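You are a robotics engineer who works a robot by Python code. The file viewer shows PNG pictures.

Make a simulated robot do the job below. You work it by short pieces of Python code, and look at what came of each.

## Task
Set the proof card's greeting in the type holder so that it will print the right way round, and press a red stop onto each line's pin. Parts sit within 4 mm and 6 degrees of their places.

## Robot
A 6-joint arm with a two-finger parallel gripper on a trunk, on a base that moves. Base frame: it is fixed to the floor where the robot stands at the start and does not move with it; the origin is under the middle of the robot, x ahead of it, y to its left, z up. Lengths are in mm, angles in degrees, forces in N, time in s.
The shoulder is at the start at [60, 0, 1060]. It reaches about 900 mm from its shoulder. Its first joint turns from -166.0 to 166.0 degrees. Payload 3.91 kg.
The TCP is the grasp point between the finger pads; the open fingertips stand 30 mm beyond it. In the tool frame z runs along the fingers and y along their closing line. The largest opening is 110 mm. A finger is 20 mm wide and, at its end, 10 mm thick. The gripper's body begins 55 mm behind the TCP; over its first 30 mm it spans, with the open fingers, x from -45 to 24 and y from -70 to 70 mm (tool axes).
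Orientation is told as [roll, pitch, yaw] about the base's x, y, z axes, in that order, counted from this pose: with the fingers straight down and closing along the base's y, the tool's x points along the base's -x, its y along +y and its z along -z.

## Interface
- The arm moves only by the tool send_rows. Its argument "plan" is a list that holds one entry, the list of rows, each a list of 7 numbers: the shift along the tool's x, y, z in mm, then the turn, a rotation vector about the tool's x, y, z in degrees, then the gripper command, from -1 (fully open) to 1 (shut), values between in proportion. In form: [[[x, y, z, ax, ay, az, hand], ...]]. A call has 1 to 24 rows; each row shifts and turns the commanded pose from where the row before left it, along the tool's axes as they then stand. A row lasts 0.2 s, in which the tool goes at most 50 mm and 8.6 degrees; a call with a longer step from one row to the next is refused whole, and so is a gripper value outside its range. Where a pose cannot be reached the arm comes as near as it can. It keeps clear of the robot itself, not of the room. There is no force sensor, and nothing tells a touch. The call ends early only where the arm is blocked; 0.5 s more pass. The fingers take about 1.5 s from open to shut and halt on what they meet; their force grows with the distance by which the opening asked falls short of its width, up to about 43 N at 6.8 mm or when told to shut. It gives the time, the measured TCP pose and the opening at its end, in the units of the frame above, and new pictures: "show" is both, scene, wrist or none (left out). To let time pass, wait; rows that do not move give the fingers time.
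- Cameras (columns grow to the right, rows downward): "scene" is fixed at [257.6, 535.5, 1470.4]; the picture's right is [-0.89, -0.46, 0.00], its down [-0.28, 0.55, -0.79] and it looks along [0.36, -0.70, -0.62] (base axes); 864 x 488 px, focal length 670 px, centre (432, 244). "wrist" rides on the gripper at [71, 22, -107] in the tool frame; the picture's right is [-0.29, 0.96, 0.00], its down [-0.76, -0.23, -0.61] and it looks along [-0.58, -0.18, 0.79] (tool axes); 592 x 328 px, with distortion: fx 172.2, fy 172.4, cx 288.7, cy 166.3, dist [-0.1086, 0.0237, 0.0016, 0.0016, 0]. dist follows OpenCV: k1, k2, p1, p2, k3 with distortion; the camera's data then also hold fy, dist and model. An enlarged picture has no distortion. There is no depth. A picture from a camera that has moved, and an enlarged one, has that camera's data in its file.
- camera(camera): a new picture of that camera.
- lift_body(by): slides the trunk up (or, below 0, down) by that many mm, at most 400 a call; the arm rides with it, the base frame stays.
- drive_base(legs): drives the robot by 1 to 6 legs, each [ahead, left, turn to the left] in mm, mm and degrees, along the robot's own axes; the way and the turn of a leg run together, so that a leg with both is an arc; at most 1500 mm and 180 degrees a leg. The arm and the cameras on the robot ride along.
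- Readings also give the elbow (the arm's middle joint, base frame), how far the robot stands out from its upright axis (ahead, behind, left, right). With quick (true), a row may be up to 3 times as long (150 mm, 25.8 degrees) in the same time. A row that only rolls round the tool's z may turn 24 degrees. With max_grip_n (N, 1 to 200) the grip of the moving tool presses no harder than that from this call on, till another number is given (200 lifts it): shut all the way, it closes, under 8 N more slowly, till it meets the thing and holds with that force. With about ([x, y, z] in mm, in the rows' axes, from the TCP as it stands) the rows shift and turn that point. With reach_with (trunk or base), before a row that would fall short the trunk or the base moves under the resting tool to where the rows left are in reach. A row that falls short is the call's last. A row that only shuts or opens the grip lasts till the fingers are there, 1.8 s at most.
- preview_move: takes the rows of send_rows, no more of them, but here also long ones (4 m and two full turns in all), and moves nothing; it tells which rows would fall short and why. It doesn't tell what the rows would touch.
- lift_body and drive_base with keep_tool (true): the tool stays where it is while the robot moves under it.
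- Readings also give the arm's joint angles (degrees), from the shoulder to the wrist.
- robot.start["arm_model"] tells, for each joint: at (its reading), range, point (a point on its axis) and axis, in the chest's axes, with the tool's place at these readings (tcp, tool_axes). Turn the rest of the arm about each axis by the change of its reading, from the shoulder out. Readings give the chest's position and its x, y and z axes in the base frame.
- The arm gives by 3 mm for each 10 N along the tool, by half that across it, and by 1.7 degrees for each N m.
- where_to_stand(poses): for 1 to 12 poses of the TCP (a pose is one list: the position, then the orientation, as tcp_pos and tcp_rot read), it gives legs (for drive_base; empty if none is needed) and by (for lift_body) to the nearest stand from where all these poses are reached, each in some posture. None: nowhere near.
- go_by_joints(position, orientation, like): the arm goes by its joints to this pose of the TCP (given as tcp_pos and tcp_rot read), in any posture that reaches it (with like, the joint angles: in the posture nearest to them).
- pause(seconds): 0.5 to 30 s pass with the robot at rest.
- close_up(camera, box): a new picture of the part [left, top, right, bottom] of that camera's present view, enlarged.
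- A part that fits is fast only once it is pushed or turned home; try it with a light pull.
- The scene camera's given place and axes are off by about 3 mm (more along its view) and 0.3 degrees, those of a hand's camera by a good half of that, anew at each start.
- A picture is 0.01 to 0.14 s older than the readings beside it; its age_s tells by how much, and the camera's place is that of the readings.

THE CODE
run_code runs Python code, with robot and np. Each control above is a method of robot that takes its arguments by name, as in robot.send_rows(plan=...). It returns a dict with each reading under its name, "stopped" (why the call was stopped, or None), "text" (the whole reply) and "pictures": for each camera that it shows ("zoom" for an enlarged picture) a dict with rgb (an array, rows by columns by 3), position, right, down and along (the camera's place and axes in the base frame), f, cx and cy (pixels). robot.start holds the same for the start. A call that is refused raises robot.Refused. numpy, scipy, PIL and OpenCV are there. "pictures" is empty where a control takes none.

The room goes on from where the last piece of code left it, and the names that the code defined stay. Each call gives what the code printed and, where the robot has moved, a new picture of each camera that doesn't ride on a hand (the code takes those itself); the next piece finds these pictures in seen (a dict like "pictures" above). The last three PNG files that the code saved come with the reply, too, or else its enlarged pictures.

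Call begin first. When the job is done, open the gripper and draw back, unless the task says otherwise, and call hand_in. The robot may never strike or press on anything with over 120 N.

Request:
begin()

```text
The code runs in /workdir/runs/start0.
clock: 0.0
tcp_pos: [269.1, -211.6, 1058.1]
tcp_rot: [0.0, 0.0, -0.1]
gripper_width: 110.0
joint angles: [45.1, 5.1, 0.0, 108.5, 0.0, 66.4, -45.1]
elbow: [62.5, -3.0, 1419.5]
trunk travel left (down, up): [-500.0, 90.0]
robot x, y, heading: [-3.4, -2.0, 0.1]
stands out: [325.0, 296.0, 296.0, 296.0]
chest position: [0.6, -0.2, 1059.7]
chest axes: [[1.0, 0.0, 0.0], [0.0, 1.0, -0.0001], [0.0, 0.0001, 1.0]]
at 0 s; pictures: scene
```

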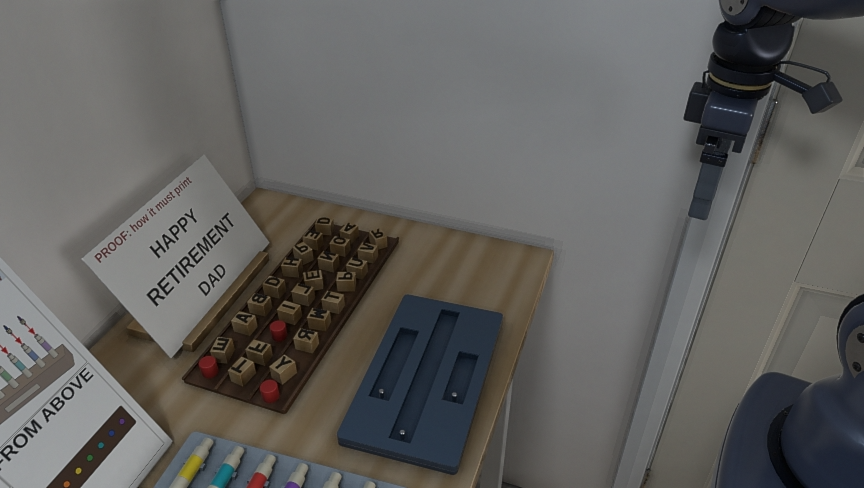

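```python
print(robot.start.keys())
for k,v in robot.start.items():
    if k!='pictures': print(k, v)
from PIL import Image
def save(p,name): Image.fromarray(p['rgb']).save(name)
r=robot.close_up(camera='scene',box=[160,190,420,430]); print(r['text']); z=r['pictures']['zoom']; print({k:v for k,v in z.items() if k!='rgb'}, z['rgb'].shape); save(z,'a.png')
r=robot.close_up(camera='scene',box=[310,280,530,485]); save(r['pictures']['zoom'],'b.png')
r=robot.camera(camera='wrist'); save(r['pictures']['wrist'],'c.png'); print({k:v for k,v in r['pictures']['wrist'].items() if k!='rgb'})
```

```text
dict_keys(['stopped', 'text', 'clock', 'tcp_pos', 'tcp_rot', 'gripper_width', 'joint angles', 'elbow', 'trunk travel left (down, up)', 'robot x, y, heading', 'stands out', 'chest position', 'chest axes', 'pictures', 'arm_model'])
stopped None
text clock: 0.0
tcp_pos: [269.1, -211.6, 1058.1]
tcp_rot: [0.0, 0.0, -0.1]
gripper_width: 110.0
joint angles: [45.1, 5.1, 0.0, 108.5, 0.0, 66.4, -45.1]
elbow: [62.5, -3.0, 1419.5]
trunk travel left (down, up): [-500.0, 90.0]
robot x, y, heading: [-3.4, -2.0, 0.1]
stands out: [325.0, 296.0, 296.0, 296.0]
chest position: [0.6, -0.2, 1059.7]
chest axes: [[1.0, 0.0, 0.0], [0.0, 1.0, -0.0001], [0.0, 0.0001, 1.0]]
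clock 0.0
tcp_pos [269.1, -211.6, 1058.1]
tcp_rot [0.0, 0.0, -0.1]
gripper_width 110.0
joint angles [45.1, 5.1, 0.0, 108.5, 0.0, 66.4, -45.1]
elbow [62.5, -3.0, 1419.5]
trunk travel left (down, up) [-500.0, 90.0]
robot x, y, heading [-3.4, -2.0, 0.1]
stands out [325.0, 296.0, 296.0, 296.0]
chest position [0.6, -0.2, 1059.7]
chest axes [[1.0, 0.0, 0.0], [0.0, 1.0, -0.0001], [0.0, 0.0001, 1.0]]
arm_model {'at': [45.13, 5.06, 0.0, 108.51, 0.0, 66.42, -45.13], 'range': [[-164.0, 164.0], [-84.0, 118.0], [0.0, 0.0], [2.0, 152.0], [-164.0, 164.0], [-115.0, 115.0], [-172.0, 172.0]], 'point': [[60.0, -0.1, -165.5], [59.9, -0.1, 0.2], [66.7, -7.0, 108.9], [61.5, -1.8, 365.4], [122.6, -63.1, 294.9], [270.3, -211.5, 203.5], [270.3, -211.5, 133.5]], 'axis': [[0.0, 0.0001, -1.0], [0.7088, 0.7054, 0.0001], [0.0, 0.0, 0.0], [0.7088, 0.7054, 0.0001], [0.6466, -0.6496, -0.4], [0.7087, 0.7055, 0.0], [0.0, 0.0, -1.0]], 'slides': [False, False, False, False, False, False, False], 'tcp': [270.3, -211.5, -1.5], 'tool_axes': [[-1.0, 0.0, 0.0], [0.0, 1.0, 0.0], [0.0, 0.0, -1.0]]}
2.03 times; it has an f, cx and cy of its own
{'position': array([ 257.6,  535.5, 1470.4]), 'right': array([-0.8902, -0.4555,  0.    ]), 'down': array([-0.2809,  0.549 , -0.7872]), 'along': array([ 0.3586, -0.7008, -0.6167]), 'f': 1363.1, 'cx': 720.7, 'cy': 109.8, 'age_s': 0.102} (488, 864, 3)
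{'position': array([ 199.8, -190.3, 1165.3]), 'right': array([ 2.900e-01,  9.571e-01, -3.000e-04]), 'down': array([ 0.7587, -0.2297,  0.6095]), 'along': array([ 0.5833, -0.177 , -0.7927]), 'f': 172.2, 'cx': 288.7, 'cy': 166.3, 'fy': 172.4, 'dist': array([-0.1086,  0.0237,  0.0016,  0.0016,  0.    ]), 'model': 'radial', 'age_s': 0.033}
at 0 s; pictures: a.png, b.png, c.png
```

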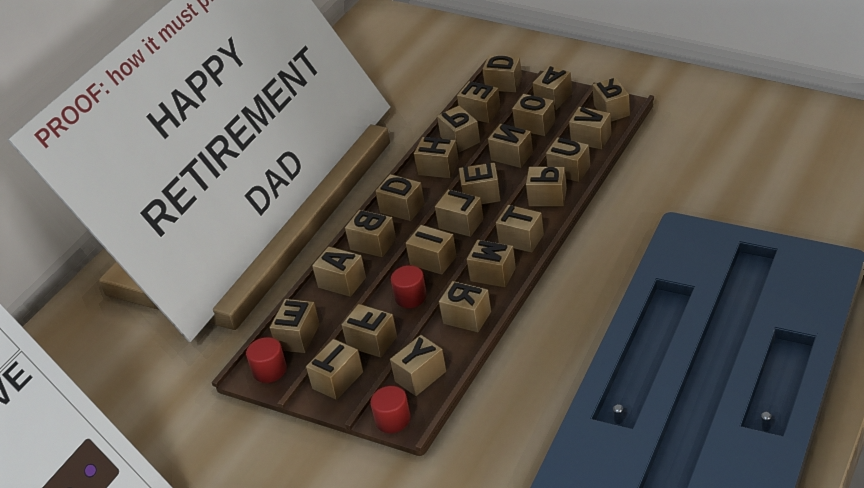

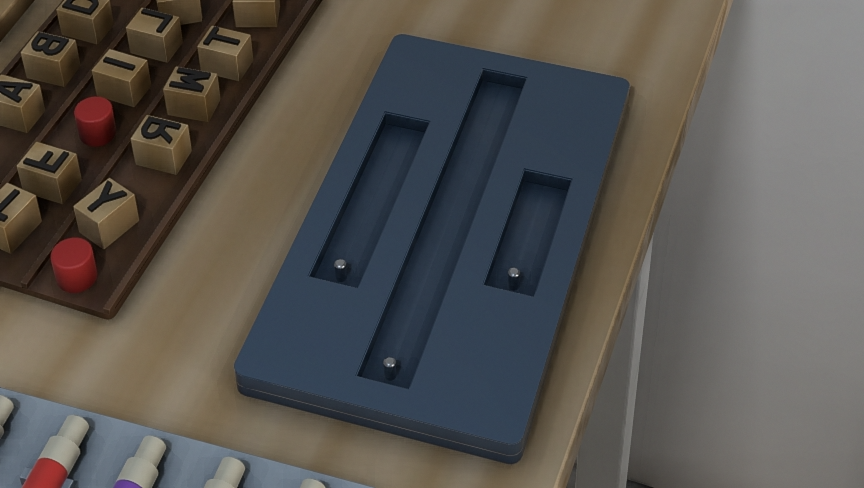

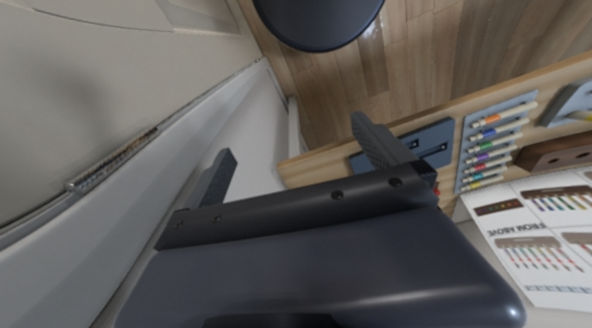

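```python
r=robot.close_up(camera='scene',box=[265,205,415,290]); save(r['pictures']['zoom'],'a.png')
r=robot.close_up(camera='scene',box=[220,265,370,350]); save(r['pictures']['zoom'],'b.png')
r=robot.close_up(camera='scene',box=[180,325,330,410]); save(r['pictures']['zoom'],'c.png')
```

```text
at 0 s; pictures: a.png, b.png, c.png
```

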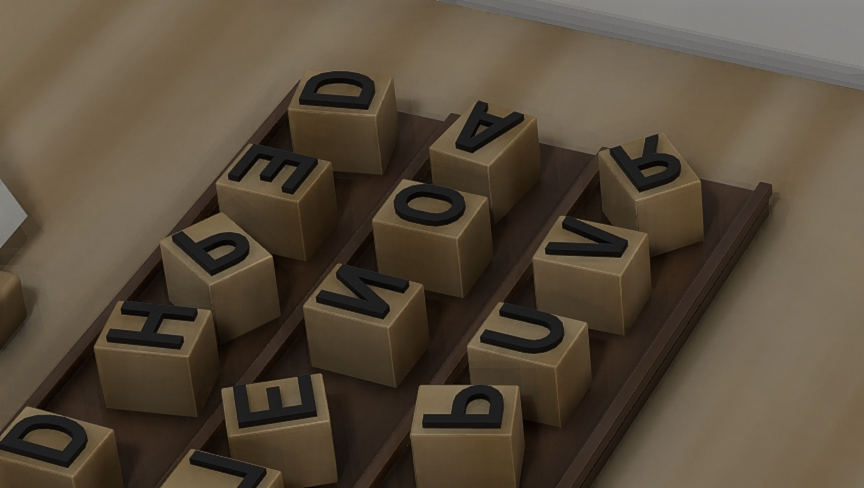

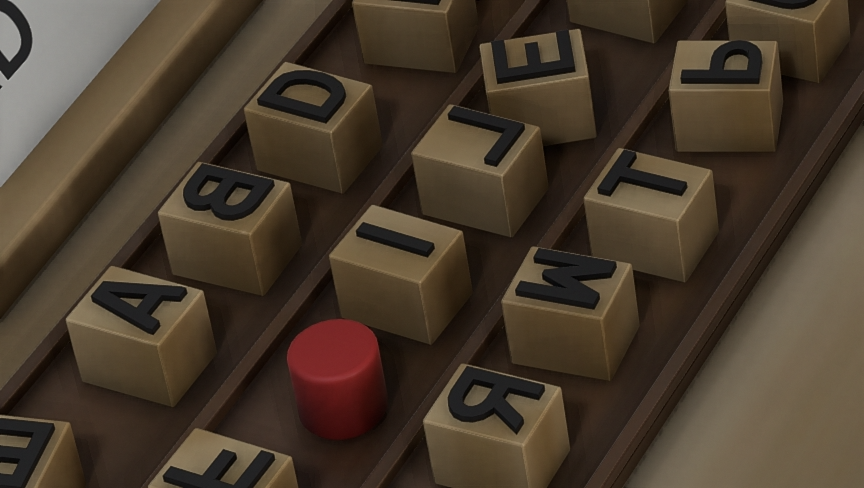

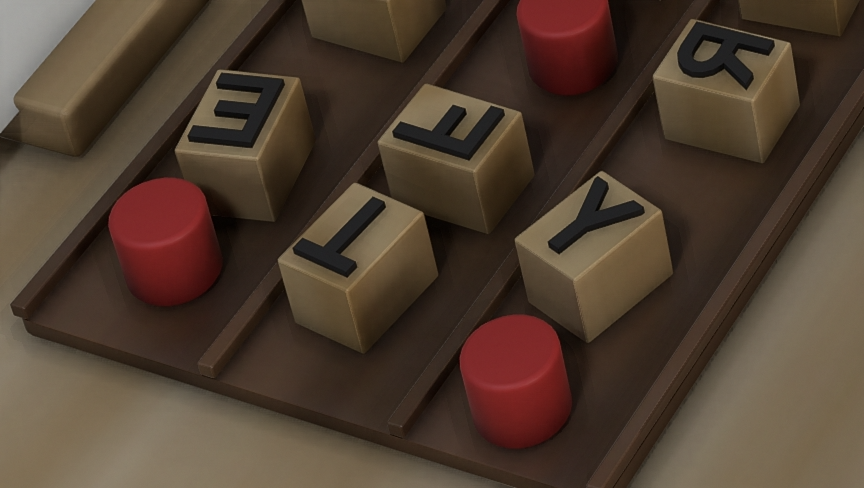

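```python
import cv2
from scipy.spatial.transform import Rotation as Rot
np.set_printoptions(precision=2,suppress=True,linewidth=160)
def ray(p,u,v):
    if 'dist' in p and p['dist'] is not None:
        K=np.array([[p['f'],0,p['cx']],[0,p['fy'],p['cy']],[0,0,1]])
        n=cv2.undistortPointsIter(np.array([[[u,v]]],float),K,np.array(p['dist'],float),None,None,(3,100,1e-9))[0,0]
    else: n=np.array([(u-p['cx'])/p['f'],(v-p['cy'])/p['f']])
    d=p['along']+n[0]*p['right']+n[1]*p['down']
    return np.array(p['position'],float),d/np.linalg.norm(d)
def onz(p,u,v,z):
    o,d=ray(p,u,v); return o+d*(z-o[2])/d[2]
def tri(rays):
    A=np.zeros((3,3));b=np.zeros(3)
    for o,d in rays:
        M=np.eye(3)-np.outer(d,d);A+=M;b+=M@o
    x=np.linalg.solve(A,b)
    return x,[round(float(np.linalg.norm(np.cross(x-o,d))),2) for o,d in rays]
def proj(p,X):
    X=np.asarray(X,float); d=X-p['position']
    z=d@p['along']; x=d@p['right']/z; y=d@p['down']/z
    if 'dist' in p and p['dist'] is not None:
        k1,k2,p1,p2,k3=p['dist']; r2=x*x+y*y; s=1+k1*r2+k2*r2*r2+k3*r2**3
        x,y=x*s+2*p1*x*y+p2*(r2+2*x*x), y*s+p1*(r2+2*y*y)+2*p2*x*y
        return np.stack([x*p['f']+p['cx'],y*p['fy']+p['cy']],-1)
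    return np.stack([x*p['f']+p['cx'],y*p['f']+p['cy']],-1)
S0=robot.camera(camera='scene')['pictures']['scene']
W0=robot.camera(camera='wrist')['pictures']['wrist']
print(tri([ray(S0,553,250),ray(W0,278,162)]))
print(tri([ray(S0,402,432),ray(W0,441,149)]))
r=robot.close_up(camera='wrist',box=[330,80,550,210]); save(r['pictures']['zoom'],'a.png'); print(r['text']);z=r['pictures']['zoom']; print({k:v for k,v in z.items() if k!='rgb'}, z['rgb'].shape)
```

```text
(array([ 461.63, -300.61,  793.  ]), [8.72, 8.72])
(array([511.84, 120.9 , 814.5 ]), [3.84, 3.84])
2.26 times; it has an f, cx and cy of its own
{'position': array([ 199.8, -190.3, 1165.3]), 'right': array([ 0.29,  0.96, -0.  ]), 'down': array([ 0.76, -0.23,  0.61]), 'along': array([ 0.58, -0.18, -0.79]), 'f': 389.5, 'cx': -82.5, 'cy': 219.5, 'age_s': 0.033} (328, 592, 3)
at 0 s; pictures: a.png
```

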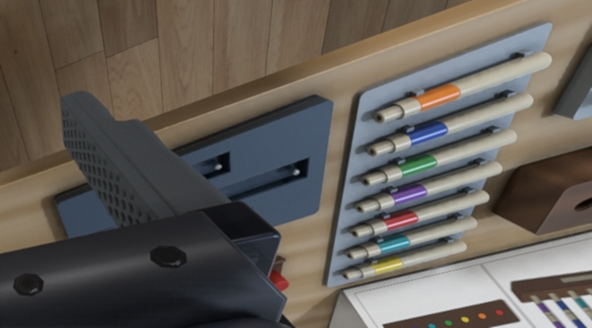

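```python
Wz=z
print(tri([ray(S0,402.5,432),ray(Wz,296,171)]))
print(tri([ray(S0,454.5,394),ray(Wz,218,167)]))
for zz in (790,810):
  print(zz)
  for n,(u,v) in dict(h1=(405,295),h2=(502,313),h3=(458,466),h4=(338,437),t1=(184,380),t2=(285,412),t3=(398,238),t4=(318,222),c1=(172,358),c2=(270,244),tab=(553,250),tab2=(258,188),tab3=(472,486),sign=(172,442)).items():
    print(n,onz(S0,u,v,zz))
```

```text
(array([507.87, 123.43, 816.36]), [1.12, 1.12])
(array([478.39,  45.46, 816.89]), [1.65, 1.65])
790
h1 [ 632.79 -108.8   790.  ]
h2 [ 488.46 -139.18  790.  ]
h3 [436.78 119.32 790.  ]
h4 [582.38 149.14 790.  ]
t1 [810.52 166.62 790.  ]
t2 [661.68 148.19 790.  ]
t3 [ 711.   -226.32  790.  ]
t4 [ 855.47 -203.04  790.  ]
c1 [852.35 144.98 790.  ]
c2 [ 890.57 -116.25  790.  ]
tab [ 470.76 -313.27  790.  ]
tab2 [1014.78 -240.6   790.  ]
tab3 [411.74 135.35 790.  ]
sign [755.07 245.46 790.  ]
810
h1 [621.76 -89.86 810.  ]
h2 [ 481.68 -119.35  810.  ]
h3 [431.52 131.55 810.  ]
h4 [572.83 160.49 810.  ]
t1 [794.26 177.46 810.  ]
t2 [649.8  159.57 810.  ]
t3 [ 697.68 -203.93  810.  ]
t4 [ 837.89 -181.33  810.  ]
c1 [834.87 156.46 810.  ]
c2 [871.97 -97.09 810.  ]
tab [ 464.5  -288.32  810.  ]
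tab2 [ 992.52 -217.79  810.  ]
tab3 [407.21 147.12 810.  ]
sign [740.45 253.98 810.  ]
at 0 s; pictures: none, as the robot has not moved
```

```python
R0=np.diag([-1.,1,-1])
def Rof(rpy): return Rot.from_euler('xyz',rpy,degrees=True).as_matrix()@R0
def rpyof(R): return Rot.from_matrix(R@R0.T).as_euler('xyz',degrees=True)
class St: pass
st=St(); st.last=robot.start; st.g=-1.0
st.p=np.array(robot.start['tcp_pos'],float); st.R=Rof(robot.start['tcp_rot'])
def gw(w): return float(np.clip(1-2*w/110,-1,1))
def mkrows(p0,Ra,p1,Rb,g,step=40,astep=8,rollstep=20):
    rv=Rot.from_matrix(Ra.T@Rb).as_rotvec(degrees=True)
    d=np.linalg.norm(p1-p0); a=np.linalg.norm(rv)
    n=max(1,int(np.ceil(d/step-1e-6)),int(np.ceil(a/astep-1e-6)))
    rows=[];R=Ra.copy();dR=Rot.from_rotvec(rv/n,degrees=True).as_matrix()
    for i in range(n):
        rows.append([*map(float,R.T@((p1-p0)/n)),*map(float,rv/n),g]); R=R@dR
    return rows
def send(rows,**kw):
    for i in range(0,len(rows),24):
        r=robot.send_rows(plan=[rows[i:i+24]],**kw); st.last=r
        if r['stopped']: print('STOPPED',r['stopped']); print(r['text']); raise RuntimeError('stopped')
    return r
def meas():
    return np.array(st.last['tcp_pos'],float),Rof(st.last['tcp_rot'])
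def brief(r=None):
    r=r or st.last
    print('t',r['clock'],'pos',r['tcp_pos'],'rot',r['tcp_rot'],'w',r['gripper_width'],'q',r['joint angles'])
def go(p,rpy=None,g=None,step=40,astep=8,**kw):
    p=np.array(p,float); Rb=st.R if rpy is None else Rof([0,0,rpy] if np.isscalar(rpy) else rpy)
    if g is not None: st.g=g
    rows=mkrows(st.p,st.R,p,Rb,st.g,step,astep)
    r=send(rows,**kw); st.p=p; st.R=Rb
    return r
rows=mkrows(st.p,st.R,np.array([570,10,1000.]),Rof([0,0,0]),-1)
print(robot.preview_move(plan=[rows])['text'])
for P in ([800,150,830,0,0,0],[830,-170,830,0,0,0],[830,-170,830,0,0,90],[830,-170,830,0,0,-90],[830,-170,830,0,0,180],[830,-170,900,0,0,180]):
    print(P,robot.where_to_stand(poses=[P])['text'])
r=go([570,10,1000],0,show='wrist'); print(r['text']); W1=r['pictures']['wrist']; save(W1,'a.png')
```

```text
every row is in reach
[800, 150, 830, 0, 0, 0] legs: [[225.0, 75.0, 0.0]]
by: -200.0
[830, -170, 830, 0, 0, 0] legs: [[300.0, 75.0, 0.0]]
by: -200.0
[830, -170, 830, 0, 0, 90] legs: [[300.0, 75.0, 0.0]]
by: -200.0
[830, -170, 830, 0, 0, -90] legs: [[300.0, 75.0, 0.0]]
by: -200.0
[830, -170, 830, 0, 0, 180] legs: [[300.0, 75.0, 0.0]]
by: -200.0
[830, -170, 900, 0, 0, 180] legs: [[375.0, 75.0, 0.0]]
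by: -200.0
clock: 3.1
tcp_pos: [571.5, 9.7, 998.9]
tcp_rot: [0.0, 0.0, -0.1]
gripper_width: 110.0
joint angles: [-1.1, 39.9, 0.0, 72.1, 0.0, 68.0, 1.1]
elbow: [270.7, 2.9, 1358.9]
joints allow a turn about the tool's z of: [170.0, -170.0]
trunk travel left (down, up): [-500.0, 90.0]
robot x, y, heading: [-3.4, -2.0, 0.1]
stands out: [617.0, 296.0, 296.0, 296.0]
chest position: [0.6, 0.5, 1060.4]
chest axes: [[1.0, 0.0, -0.0009], [0.0, 1.0, -0.0005], [0.0009, 0.0005, 1.0]]
at 3 s; pictures: scene, a.png
```

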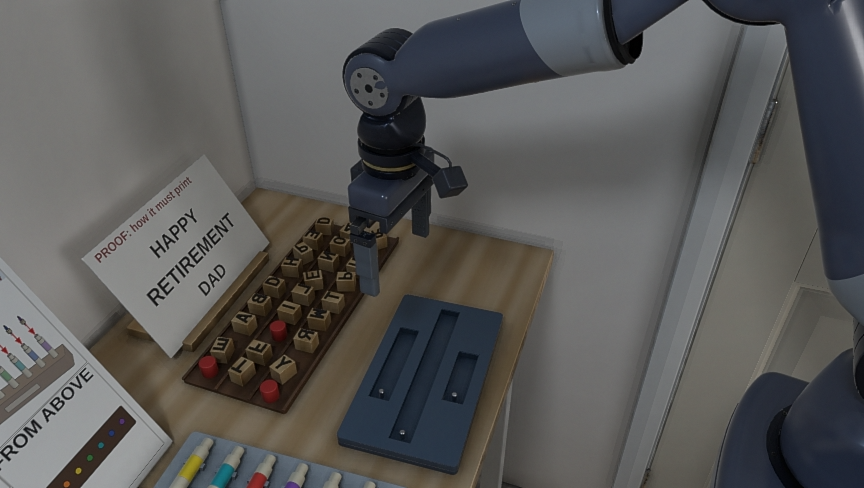

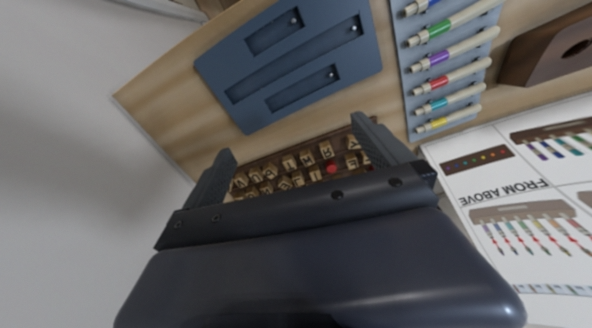

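```python
def zoom(cam,box,name=None):
    r=robot.close_up(camera=cam,box=[float(b) for b in box]); z=r['pictures']['zoom']
    if name: save(z,name)
    return z
Z1=zoom('wrist',[170,0,410,140],'a.png')
r=go([330,40,1000],0,show='wrist'); brief(); W2=r['pictures']['wrist']
Image.fromarray(W2['rgb']).resize((1184,656),Image.LANCZOS).save('b.png')
zoom('scene',[450,200,864,488],'c.png');
```

```text
t 5.7 pos [332.6, 42.8, 1000.5] rot [0.0, 0.0, -0.1] w 110.0 q [-8.8, 7.6, 0.0, 117.7, 0.0, 54.6, 8.8]
at 6 s; pictures: scene, a.png, b.png, c.png
```

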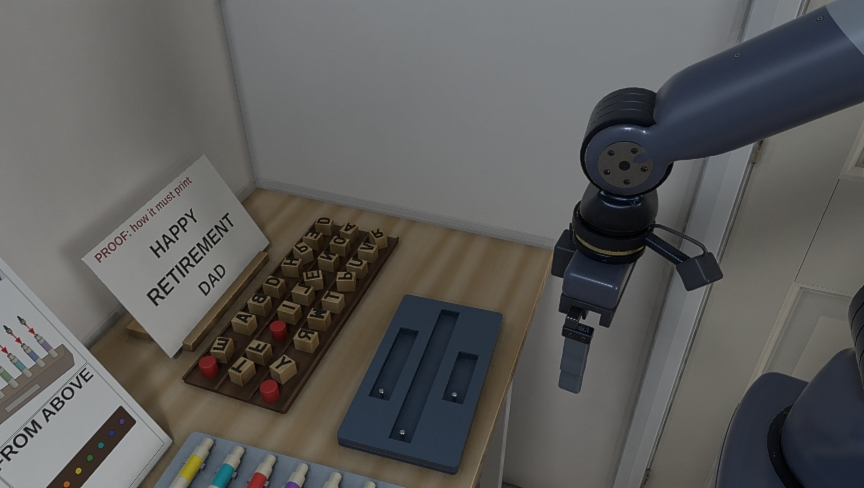

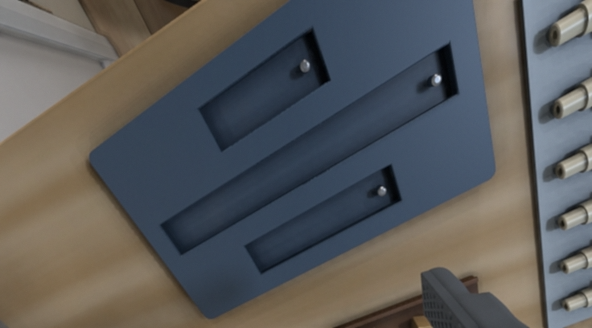

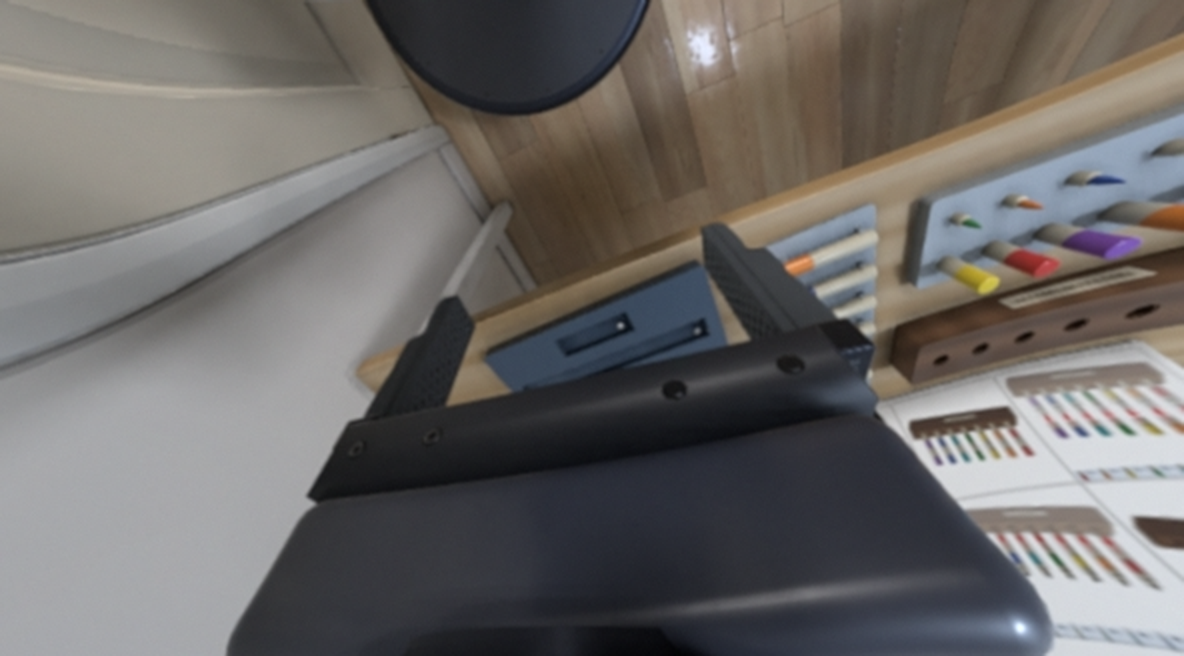

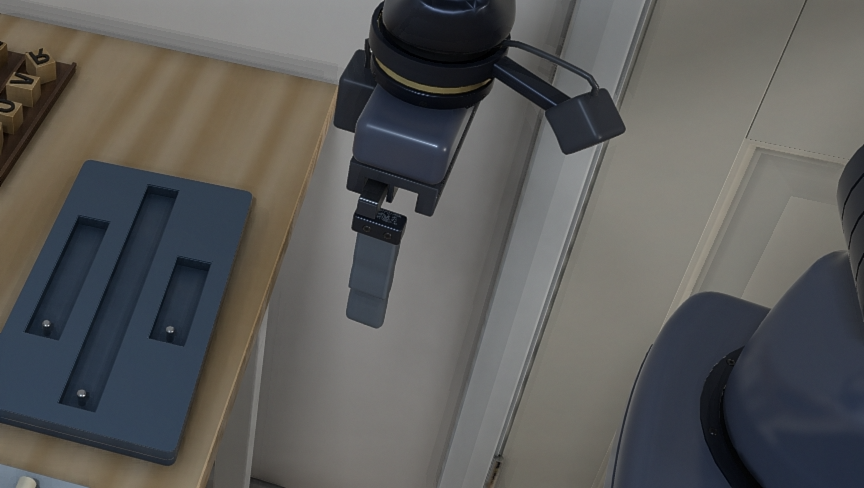

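```python
print('leg foot',onz(W2,252,103,0),onz(W2,256,106,0),onz(W2,246,108,0))
print('wall foot',onz(W2,226,72,0),onz(W2,268,144,0), 'door',onz(W2,222,66,0),onz(W2,205,42,0))
print('floor limit',onz(W2,330,124,0),onz(W2,420,86,0))
for zz in (200,300,400): print('base',zz,[onz(W2,u,v,zz) for u,v in ((262,56),(185,2),(324,2))])
print('table edge',[onz(W2,u,v,798) for u,v in ((180,180),(300,135),(420,87),(560,31))])
print(tri([ray(S0,402.5,432),ray(Wz,296,171),ray(Z1,436,79)]))
print(tri([ray(S0,454.5,394),ray(Wz,218,167),ray(Z1,305,65)]))
print(tri([ray(S0,381.5,391),ray(Z1,381,190)]))
for zz in (820,860,900): print('chest',[onz(S0,u,v,zz) for u,v in ((757,378),(735,420),(718,480))])
```

```text
leg foot [ 511.38 -260.62    0.  ] [ 537.53 -243.52    0.  ] [ 529.55 -311.49    0.  ]
wall foot [ 290.14 -335.13    0.  ] [ 826.86 -269.33    0.  ] door [ 252.65 -342.53    0.  ] [ 109.74 -375.74    0.  ]
floor limit [801.25 195.52   0.  ] [696.26 798.     0.  ]
base 200 [array([276.01, -71.27, 200.  ]), array([ -17.83, -302.03,  200.  ]), array([160.3 , 241.69, 200.  ])]
base 300 [array([274.4 , -56.43, 300.  ]), array([  12.92, -261.78,  300.  ]), array([171.43, 222.07, 300.  ])]
base 400 [array([272.79, -41.59, 400.  ]), array([  43.66, -221.54,  400.  ]), array([182.57, 202.45, 400.  ])]
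table edge [array([ 449.11, -282.08,  798.  ]), array([418.95,  38.91, 798.  ]), array([384.94, 269.3 , 798.  ]), array([360.58, 452.2 , 798.  ])]
(array([508.13, 123.77, 816.38]), [1.31, 1.02, 0.6])
(array([478.11,  45.72, 817.15]), [1.47, 1.86, 0.51])
(array([560.76,  81.66, 814.36]), [0.55, 0.55])
chest [array([ 149.12, -146.69,  820.  ]), array([164.79, -66.86, 820.  ]), array([170.24,  24.78, 820.  ])]
chest [array([ 155.79, -104.74,  860.  ]), array([170.5 , -29.81, 860.  ]), array([175.61,  56.19, 860.  ])]
chest [array([162.46, -62.78, 900.  ]), array([176.21,   7.23, 900.  ]), array([180.99,  87.6 , 900.  ])]
at 6 s; pictures: none, as the robot has not moved
```

```python
r=robot.drive_base(legs=[[0,0,7],[160,0,0]]); print(r['text']); st.last=r
r=robot.lift_body(by=-60); print(r['text']); st.last=r
st.p,st.R=meas()
```

```text
clock: 7.8
tcp_pos: [484.5, 101.2, 1000.3]
tcp_rot: [0.0, 0.0, 6.8]
gripper_width: 110.0
joint angles: [-8.7, 7.6, 0.0, 117.9, 0.0, 54.6, 8.7]
elbow: [238.7, 33.0, 1423.6]
trunk travel left (down, up): [-500.0, 90.0]
robot x, y, heading: [158.2, 25.6, 6.5]
stands out: [380.0, 296.0, 296.0, 296.0]
chest position: [160.7, 20.5, 1060.7]
chest axes: [[0.9929, 0.1189, 0.0005], [-0.1189, 0.9929, -0.0005], [-0.0006, 0.0004, 1.0]]
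clock: 9.1
tcp_pos: [485.9, 100.5, 940.9]
tcp_rot: [0.0, 0.0, 6.8]
gripper_width: 110.0
joint angles: [-8.6, 7.8, 0.0, 118.0, 0.0, 54.2, 8.6]
elbow: [238.9, 33.0, 1366.4]
trunk travel left (down, up): [-440.0, 150.0]
robot x, y, heading: [158.3, 25.6, 6.5]
stands out: [381.0, 296.0, 296.0, 296.0]
chest position: [161.2, 19.8, 1002.9]
chest axes: [[0.9929, 0.1189, -0.0002], [-0.1189, 0.9929, -0.0005], [0.0001, 0.0005, 1.0]]
at 9 s; pictures: scene
```

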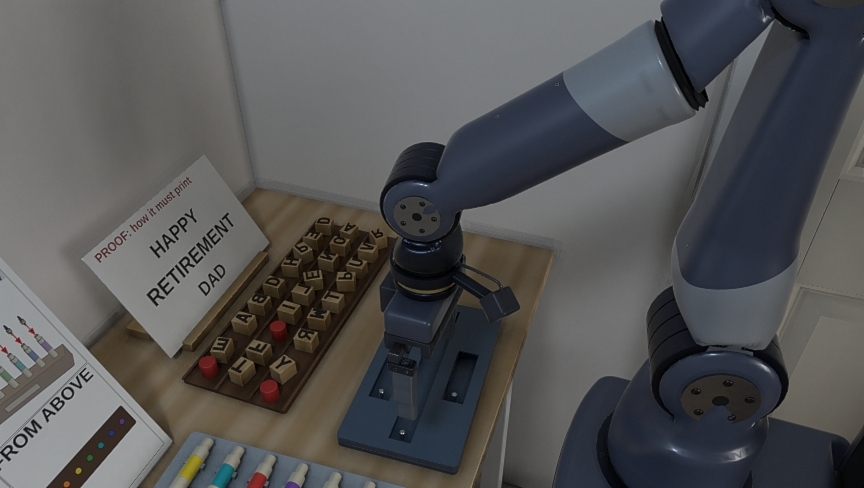

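```python
def goto(p,rpy=None,g=None,tol=None,**kw):
    st.p,st.R=meas()
    return go(p,rpy,g,**kw)
def axes(yaw):
    a=np.radians(yaw); return np.array([np.cos(a),np.sin(a),0]),np.array([-np.sin(a),np.cos(a),0])
def grid(c,yaw,size,res):
    # picture: up = n (ahead), right = -t
    n,t=axes(yaw); W=int(size[0]*res);H=int(size[1]*res)
    uu,vv=np.meshgrid((np.arange(W)-(W-1)/2)/res,(np.arange(H)-(H-1)/2)/res)
    return np.array(c,float)-uu[...,None]*t-vv[...,None]*n
def ortho(ps,c,yaw,size,res):
    if isinstance(ps,dict): ps=[ps]
    X=grid(c,yaw,size,res); out=np.zeros(X.shape,np.uint8)
    for p in ps:
        uv=proj(p,X).astype(np.float32); h,w=p['rgb'].shape[:2]
        m=(uv[...,0]>0)&(uv[...,0]<w-1)&(uv[...,1]>0)&(uv[...,1]<h-1)&((X-p['position'])@p['along']>1)
        im=cv2.remap(p['rgb'],uv[...,0],uv[...,1],cv2.INTER_CUBIC); out[m]=im[m]
    return out
def tiles(boxes):
    ps=[zoom('wrist',b) for b in boxes]
    return ps
views=[]
def survey(boxes=None):
    r=robot.camera(camera='wrist'); w=r['pictures']['wrist']
    if boxes is None:
        boxes=[[u,v,u+130,v+72] for v in (0,60,120) for u in (100,215,330)]
    ps=[w]+tiles(boxes); p,R=meas()
    views.append(dict(ps=ps,p=p,R=R)); return ps
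r=goto([600,0,930],7); brief()
r=robot.camera(camera='wrist'); print(r['text']); print({k:v.tolist() if hasattr(v,'tolist') else v for k,v in r['pictures']['wrist'].items() if k!='rgb'})
ps=survey(); save(ps[0],'a.png')
Image.fromarray(ortho(ps,[530,20,818],7,(340,220),3.5)).save('b.png')
print([ (p['f'],p['cx'],p['cy']) for p in ps])
```

```text
t 10.7 pos [599.1, -1.8, 930.8] rot [0.0, 0.0, 6.8] w 110.0 q [11.2, 23.6, 0.0, 100.4, 0.0, 56.0, -11.2]
taken
{'position': [527.3, 11.5, 1037.1], 'right': [0.1739, 0.9848, -0.0016], 'down': [0.7828, -0.1372, 0.6069], 'along': [0.5975, -0.1067, -0.7947], 'f': 172.2, 'cx': 288.7, 'cy': 166.3, 'fy': 172.4, 'dist': [-0.1086, 0.0237, 0.0016, 0.0016, 0.0], 'model': 'radial', 'age_s': 0.019}
[(172.2, 288.7, 166.3), (615.2, 795.6, 682.0), (630.2, 334.3, 685.7), (613.8, -127.5, 678.2), (643.7, 814.5, 458.8), (714.2, 336.6, 470.9), (657.0, -152.5, 460.3), (656.3, 819.0, 210.7), (763.5, 337.3, 211.9), (688.2, -166.1, 211.4)]
at 11 s; pictures: scene, a.png, b.png
```

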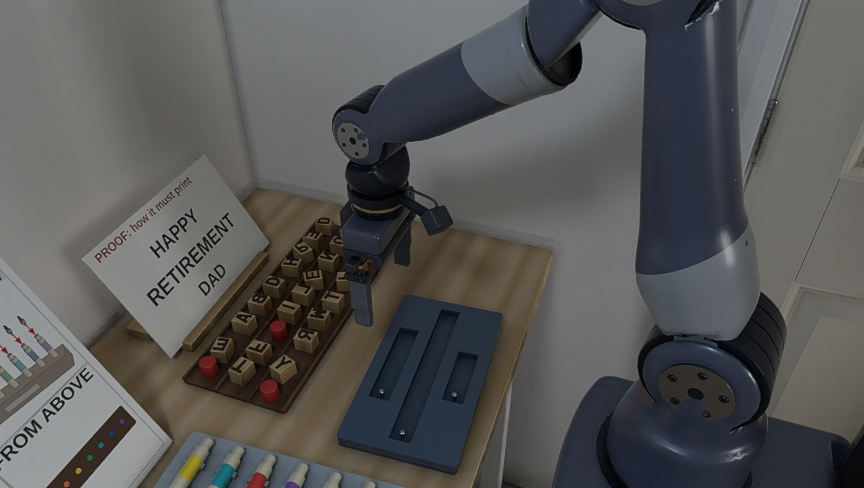

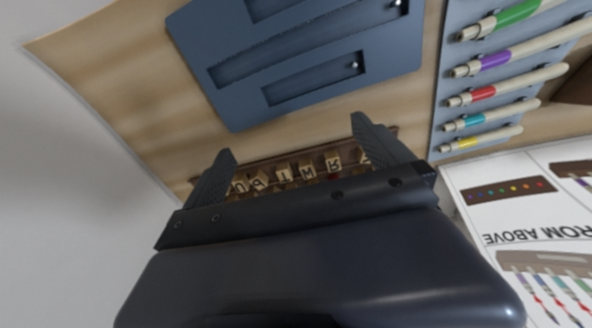

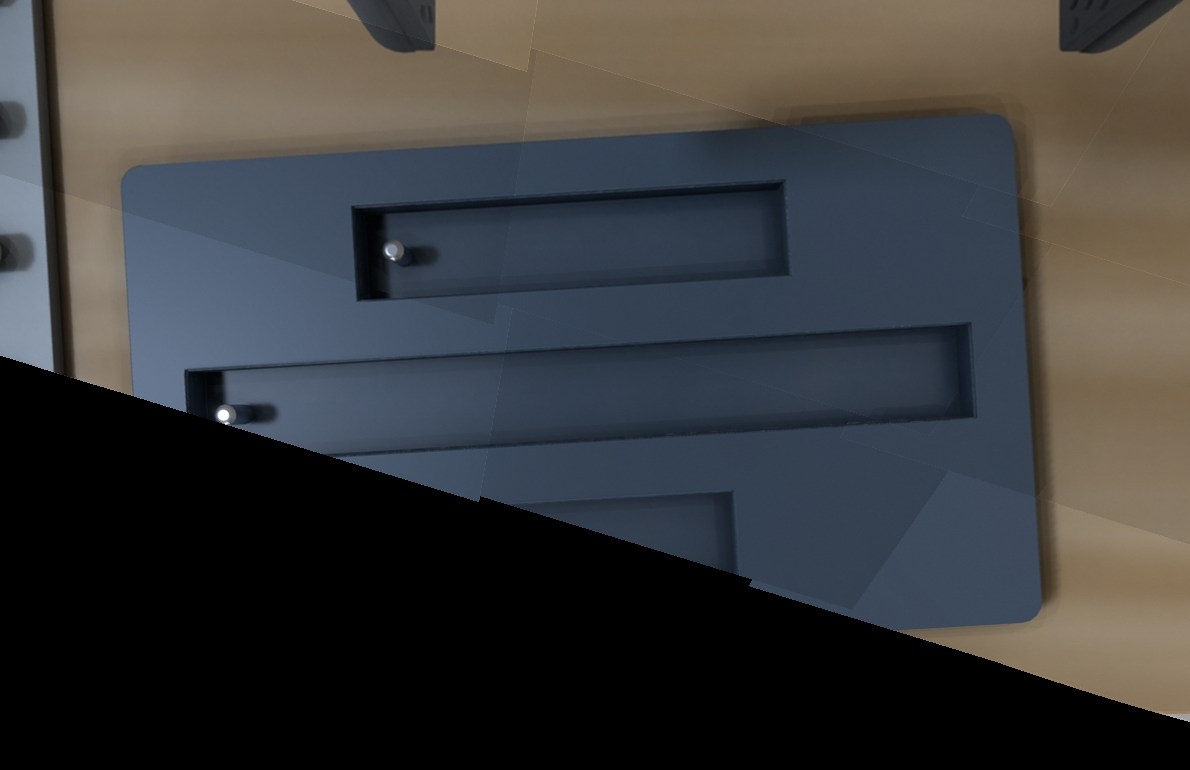

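```python
r=goto([745,50,920],7); brief()
ps=survey(); save(ps[0],'a.png')
Image.fromarray(ortho(ps,[735,50,826],7,(280,190),4.5)).save('b.png')
r=goto([765,-120,920],7); brief()
ps=survey()
Image.fromarray(ortho(ps,[755,-100,826],7,(280,190),4.5)).save('c.png')
```

```text
t 12.7 pos [743.1, 52.7, 918.7] rot [0.0, 0.1, 7.3] w 110.0 q [4.0, 43.2, 0.0, 70.7, 0.0, 66.1, -4.4]
t 14.3 pos [763.4, -121.2, 920.8] rot [-0.2, 0.1, 7.0] w 110.0 q [22.1, 48.8, 0.0, 60.2, -0.2, 71.0, -22.1]
at 14 s; pictures: scene, a.png, b.png, c.png
```

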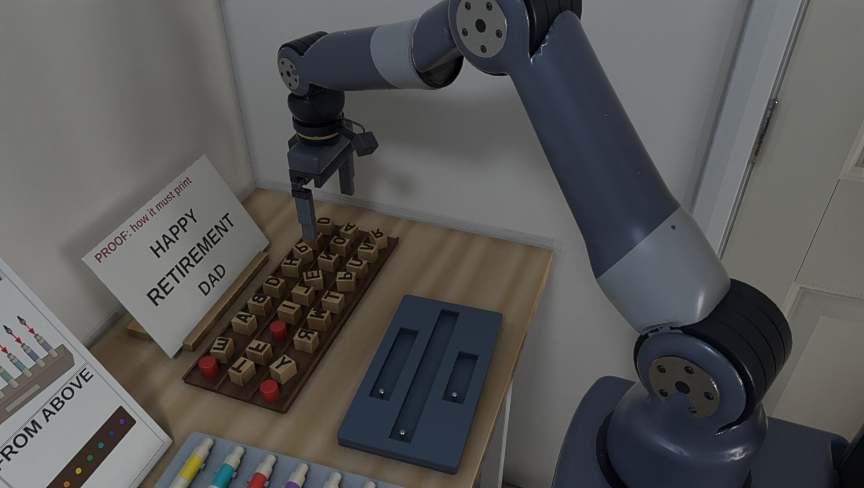

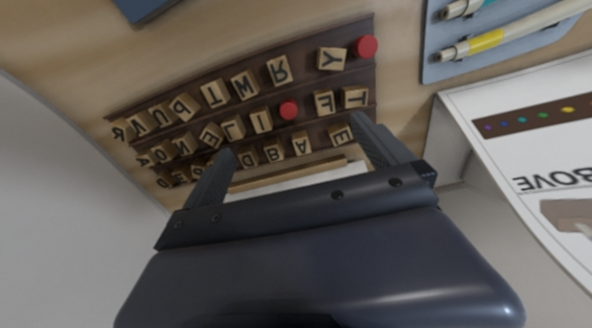

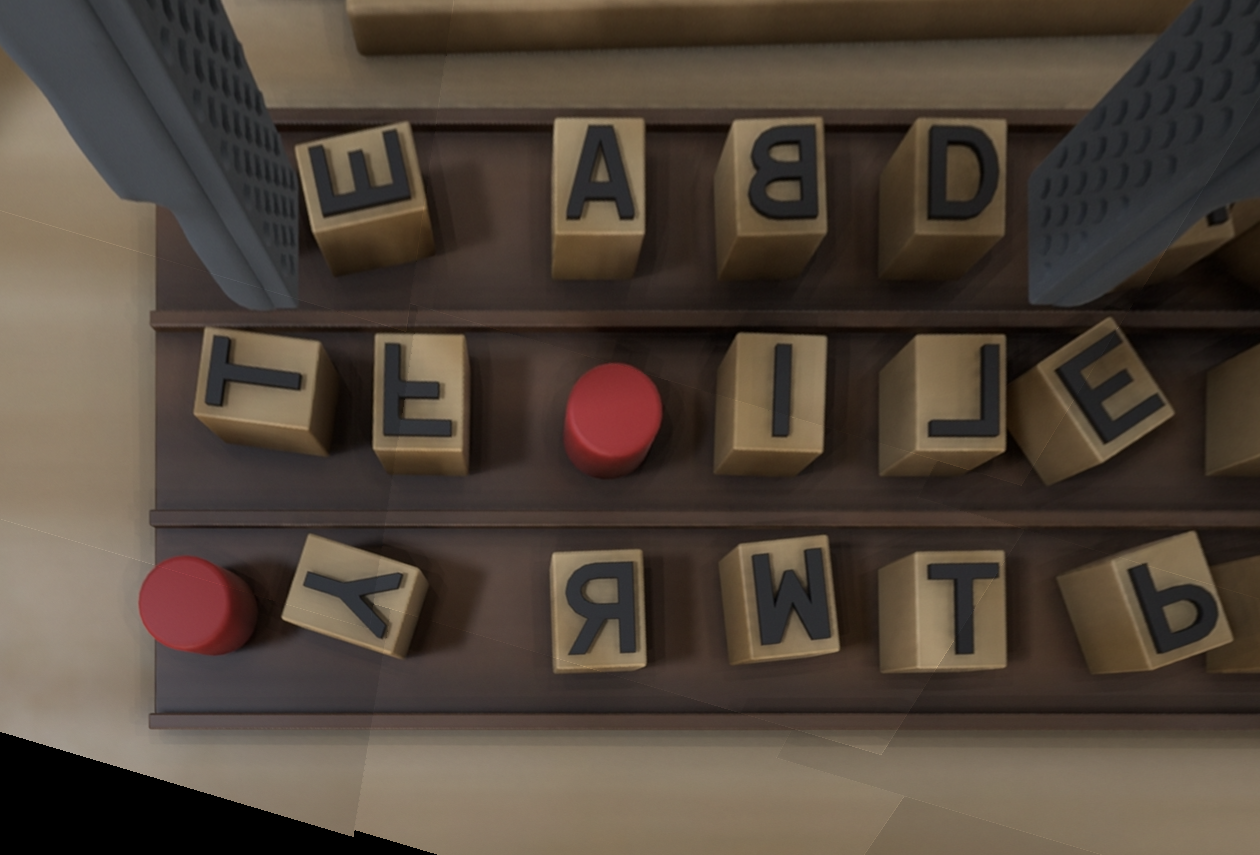

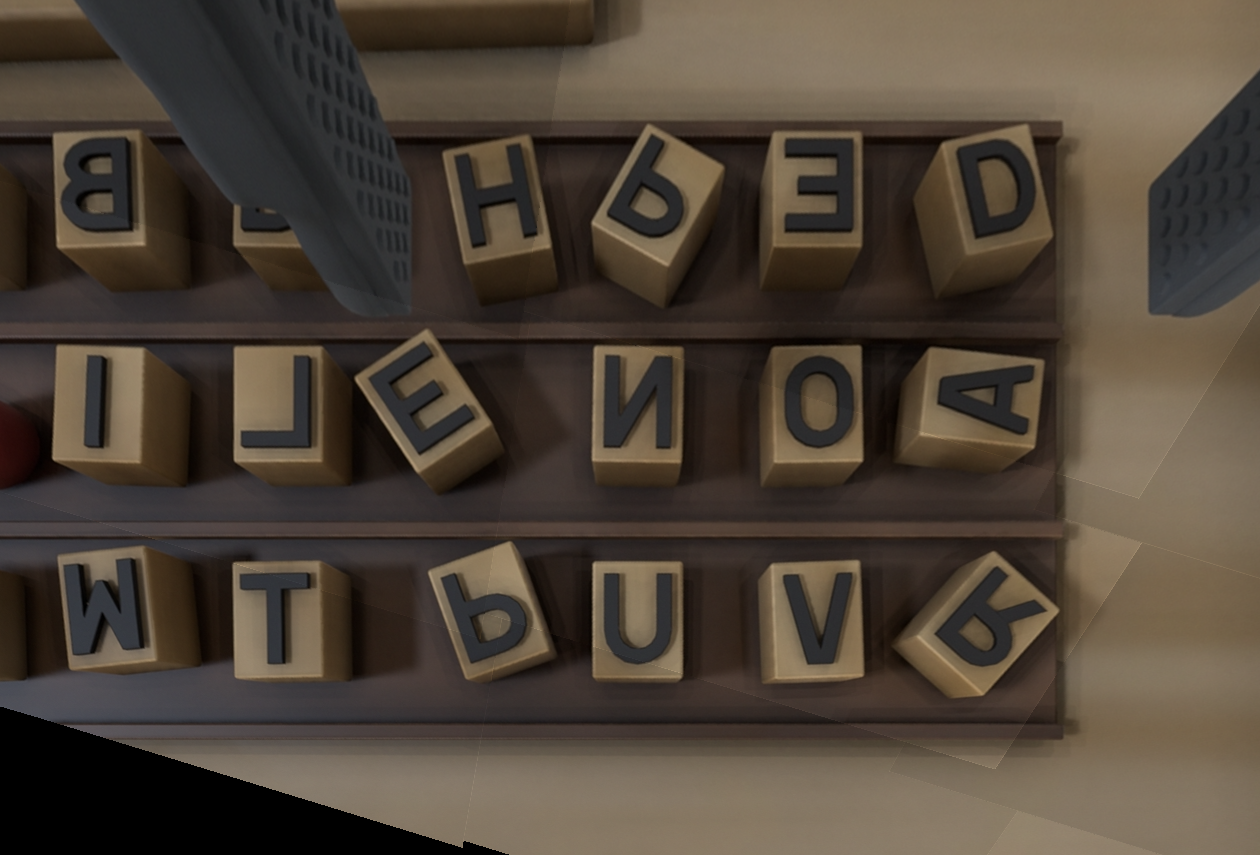

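```python
r=go([640,-20,930],7); 
r=go([535,-30,900],100,g=gw(34)); r=send([[0,0,0,0,0,0,st.g]]); brief()
ps=survey([[u,v,u+110,v+61] for v in (0,50,100,150) for u in (130,225,320)]); save(ps[0],'a.png')
Image.fromarray(ortho(ps,[530,10,818],10,(280,190),4.5)).save('b.png')
r=go([530,10,900],10); r=go([525,50,900],-80); brief()
ps=survey([[u,v,u+110,v+61] for v in (0,50,100,150) for u in (130,225,320)])
Image.fromarray(ortho(ps,[530,10,818],10,(280,190),4.5)).save('c.png')
```

```text
t 19.7 pos [537.3, -29.7, 899.6] rot [-0.1, 0.0, 99.9] w 34.1 q [17.1, 19.8, 0.0, 113.1, 0.1, 47.1, -110.2]
t 25.3 pos [527.3, 50.1, 901.0] rot [0.1, -0.1, -80.2] w 34.1 q [2.5, 17.8, 0.0, 115.6, -0.1, 46.3, 84.6]
at 25 s; pictures: scene, a.png, b.png, c.png
```

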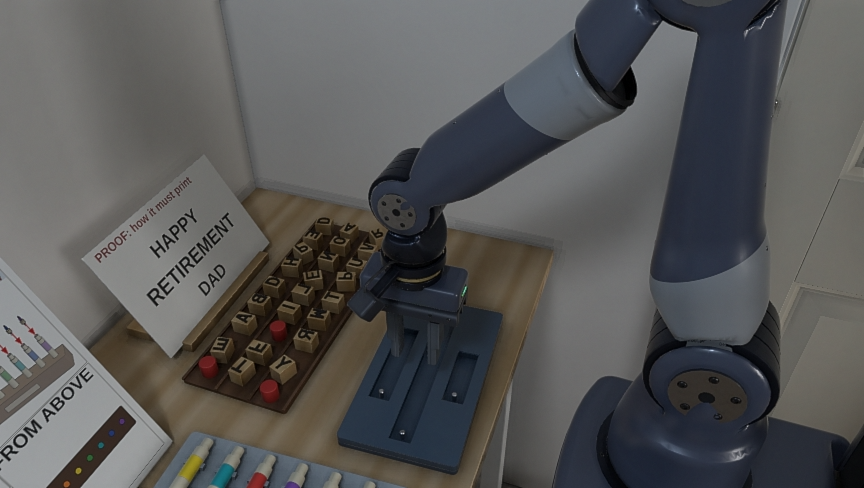

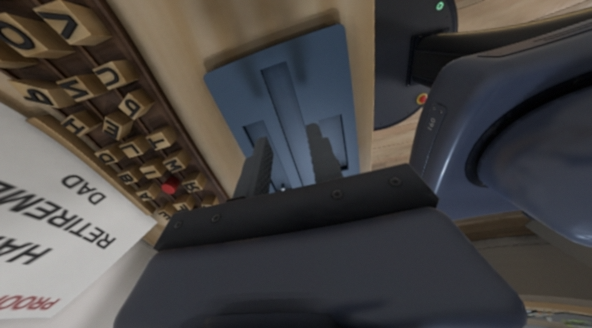

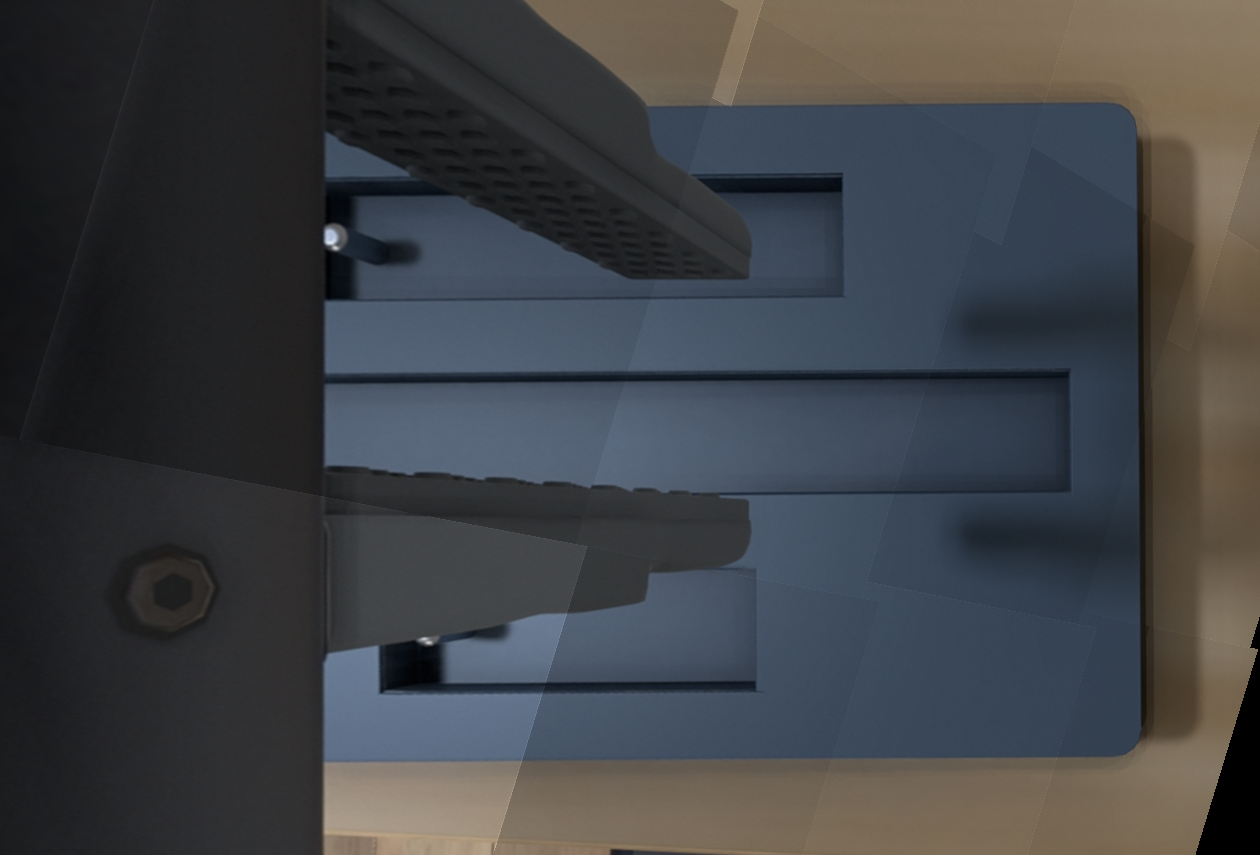

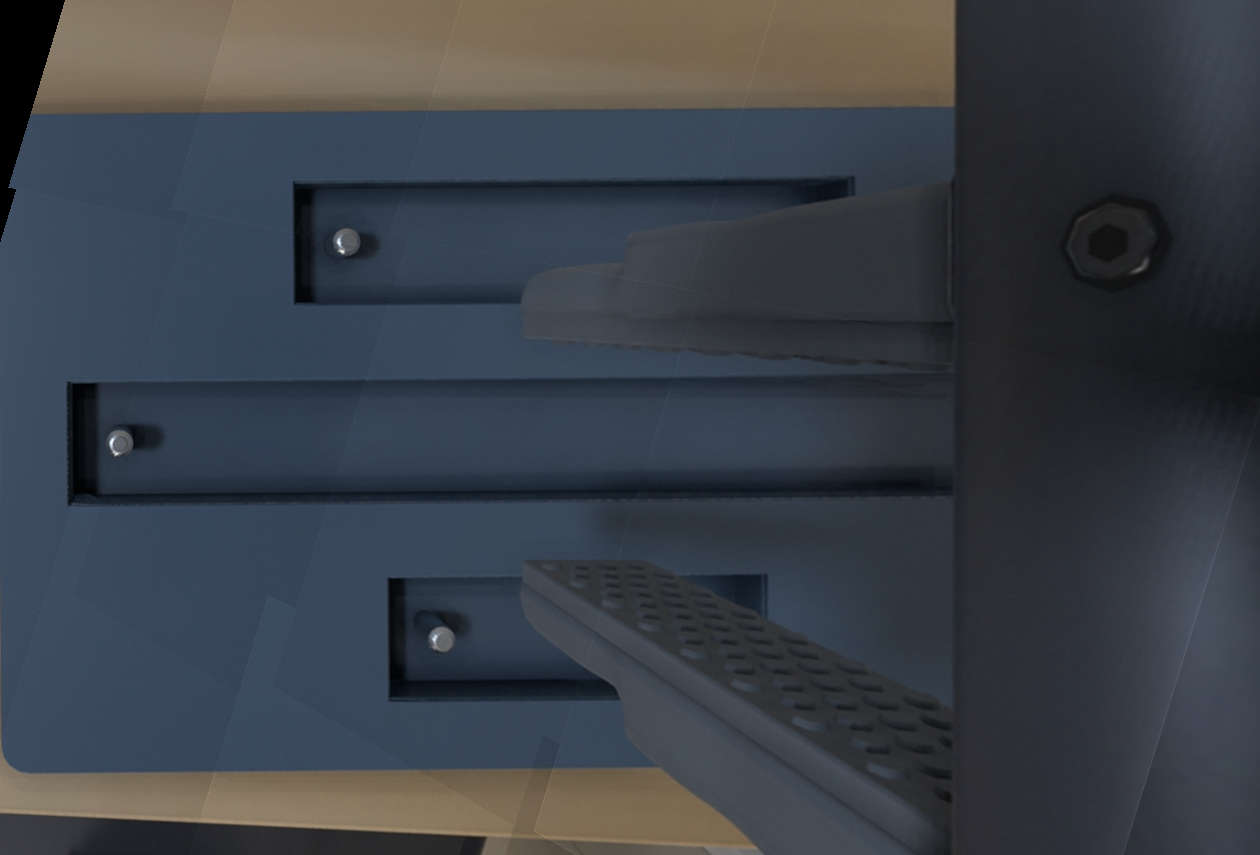

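```python
B12=[[u,v,u+110,v+61] for v in (0,50,100,150) for u in (130,225,320)]
zoom('scene',[330,400,474,481],'a.png')
r=go([525,-20,900],-80); brief(); ps=survey(B12)
r=go([560,10,905],10,g=-1); brief(); ps=survey(B12)
r=go([520,60,880],100); brief(); ps=survey(B12)
uv=proj(ps[0],[508,124,812]); print(uv)
zoom('wrist',[uv[0]-40,uv[1]-25,uv[0]+40,uv[1]+25],'b.png')
r=go([520,60,980],100); brief(); ps=survey(B12)
Image.fromarray(ortho(ps,[530,10,818],10,(280,190),4.5)).save('c.png')
```

```text
t 26.1 pos [525.3, -18.6, 900.8] rot [0.3, 0.2, -79.9] w 34.1 q [15.5, 17.8, 0.0, 115.5, 0.2, 46.4, 71.1]
t 28.9 pos [561.3, 9.6, 905.6] rot [-0.3, 0.1, 9.8] w 109.5 q [9.6, 21.6, 0.0, 109.1, -0.3, 49.3, -12.4]
t 31.8 pos [523.3, 61.0, 879.9] rot [0.1, 0.1, 100.1] w 109.5 q [0.5, 20.4, 0.0, 117.3, -0.2, 42.3, -93.7]
[305.18 168.62]
t 33.1 pos [520.5, 59.1, 978.3] rot [0.0, 0.1, 100.0] w 109.5 q [0.8, 7.8, 0.0, 110.2, -0.1, 62.0, -93.9]
at 33 s; pictures: scene, a.png, b.png, c.png
```

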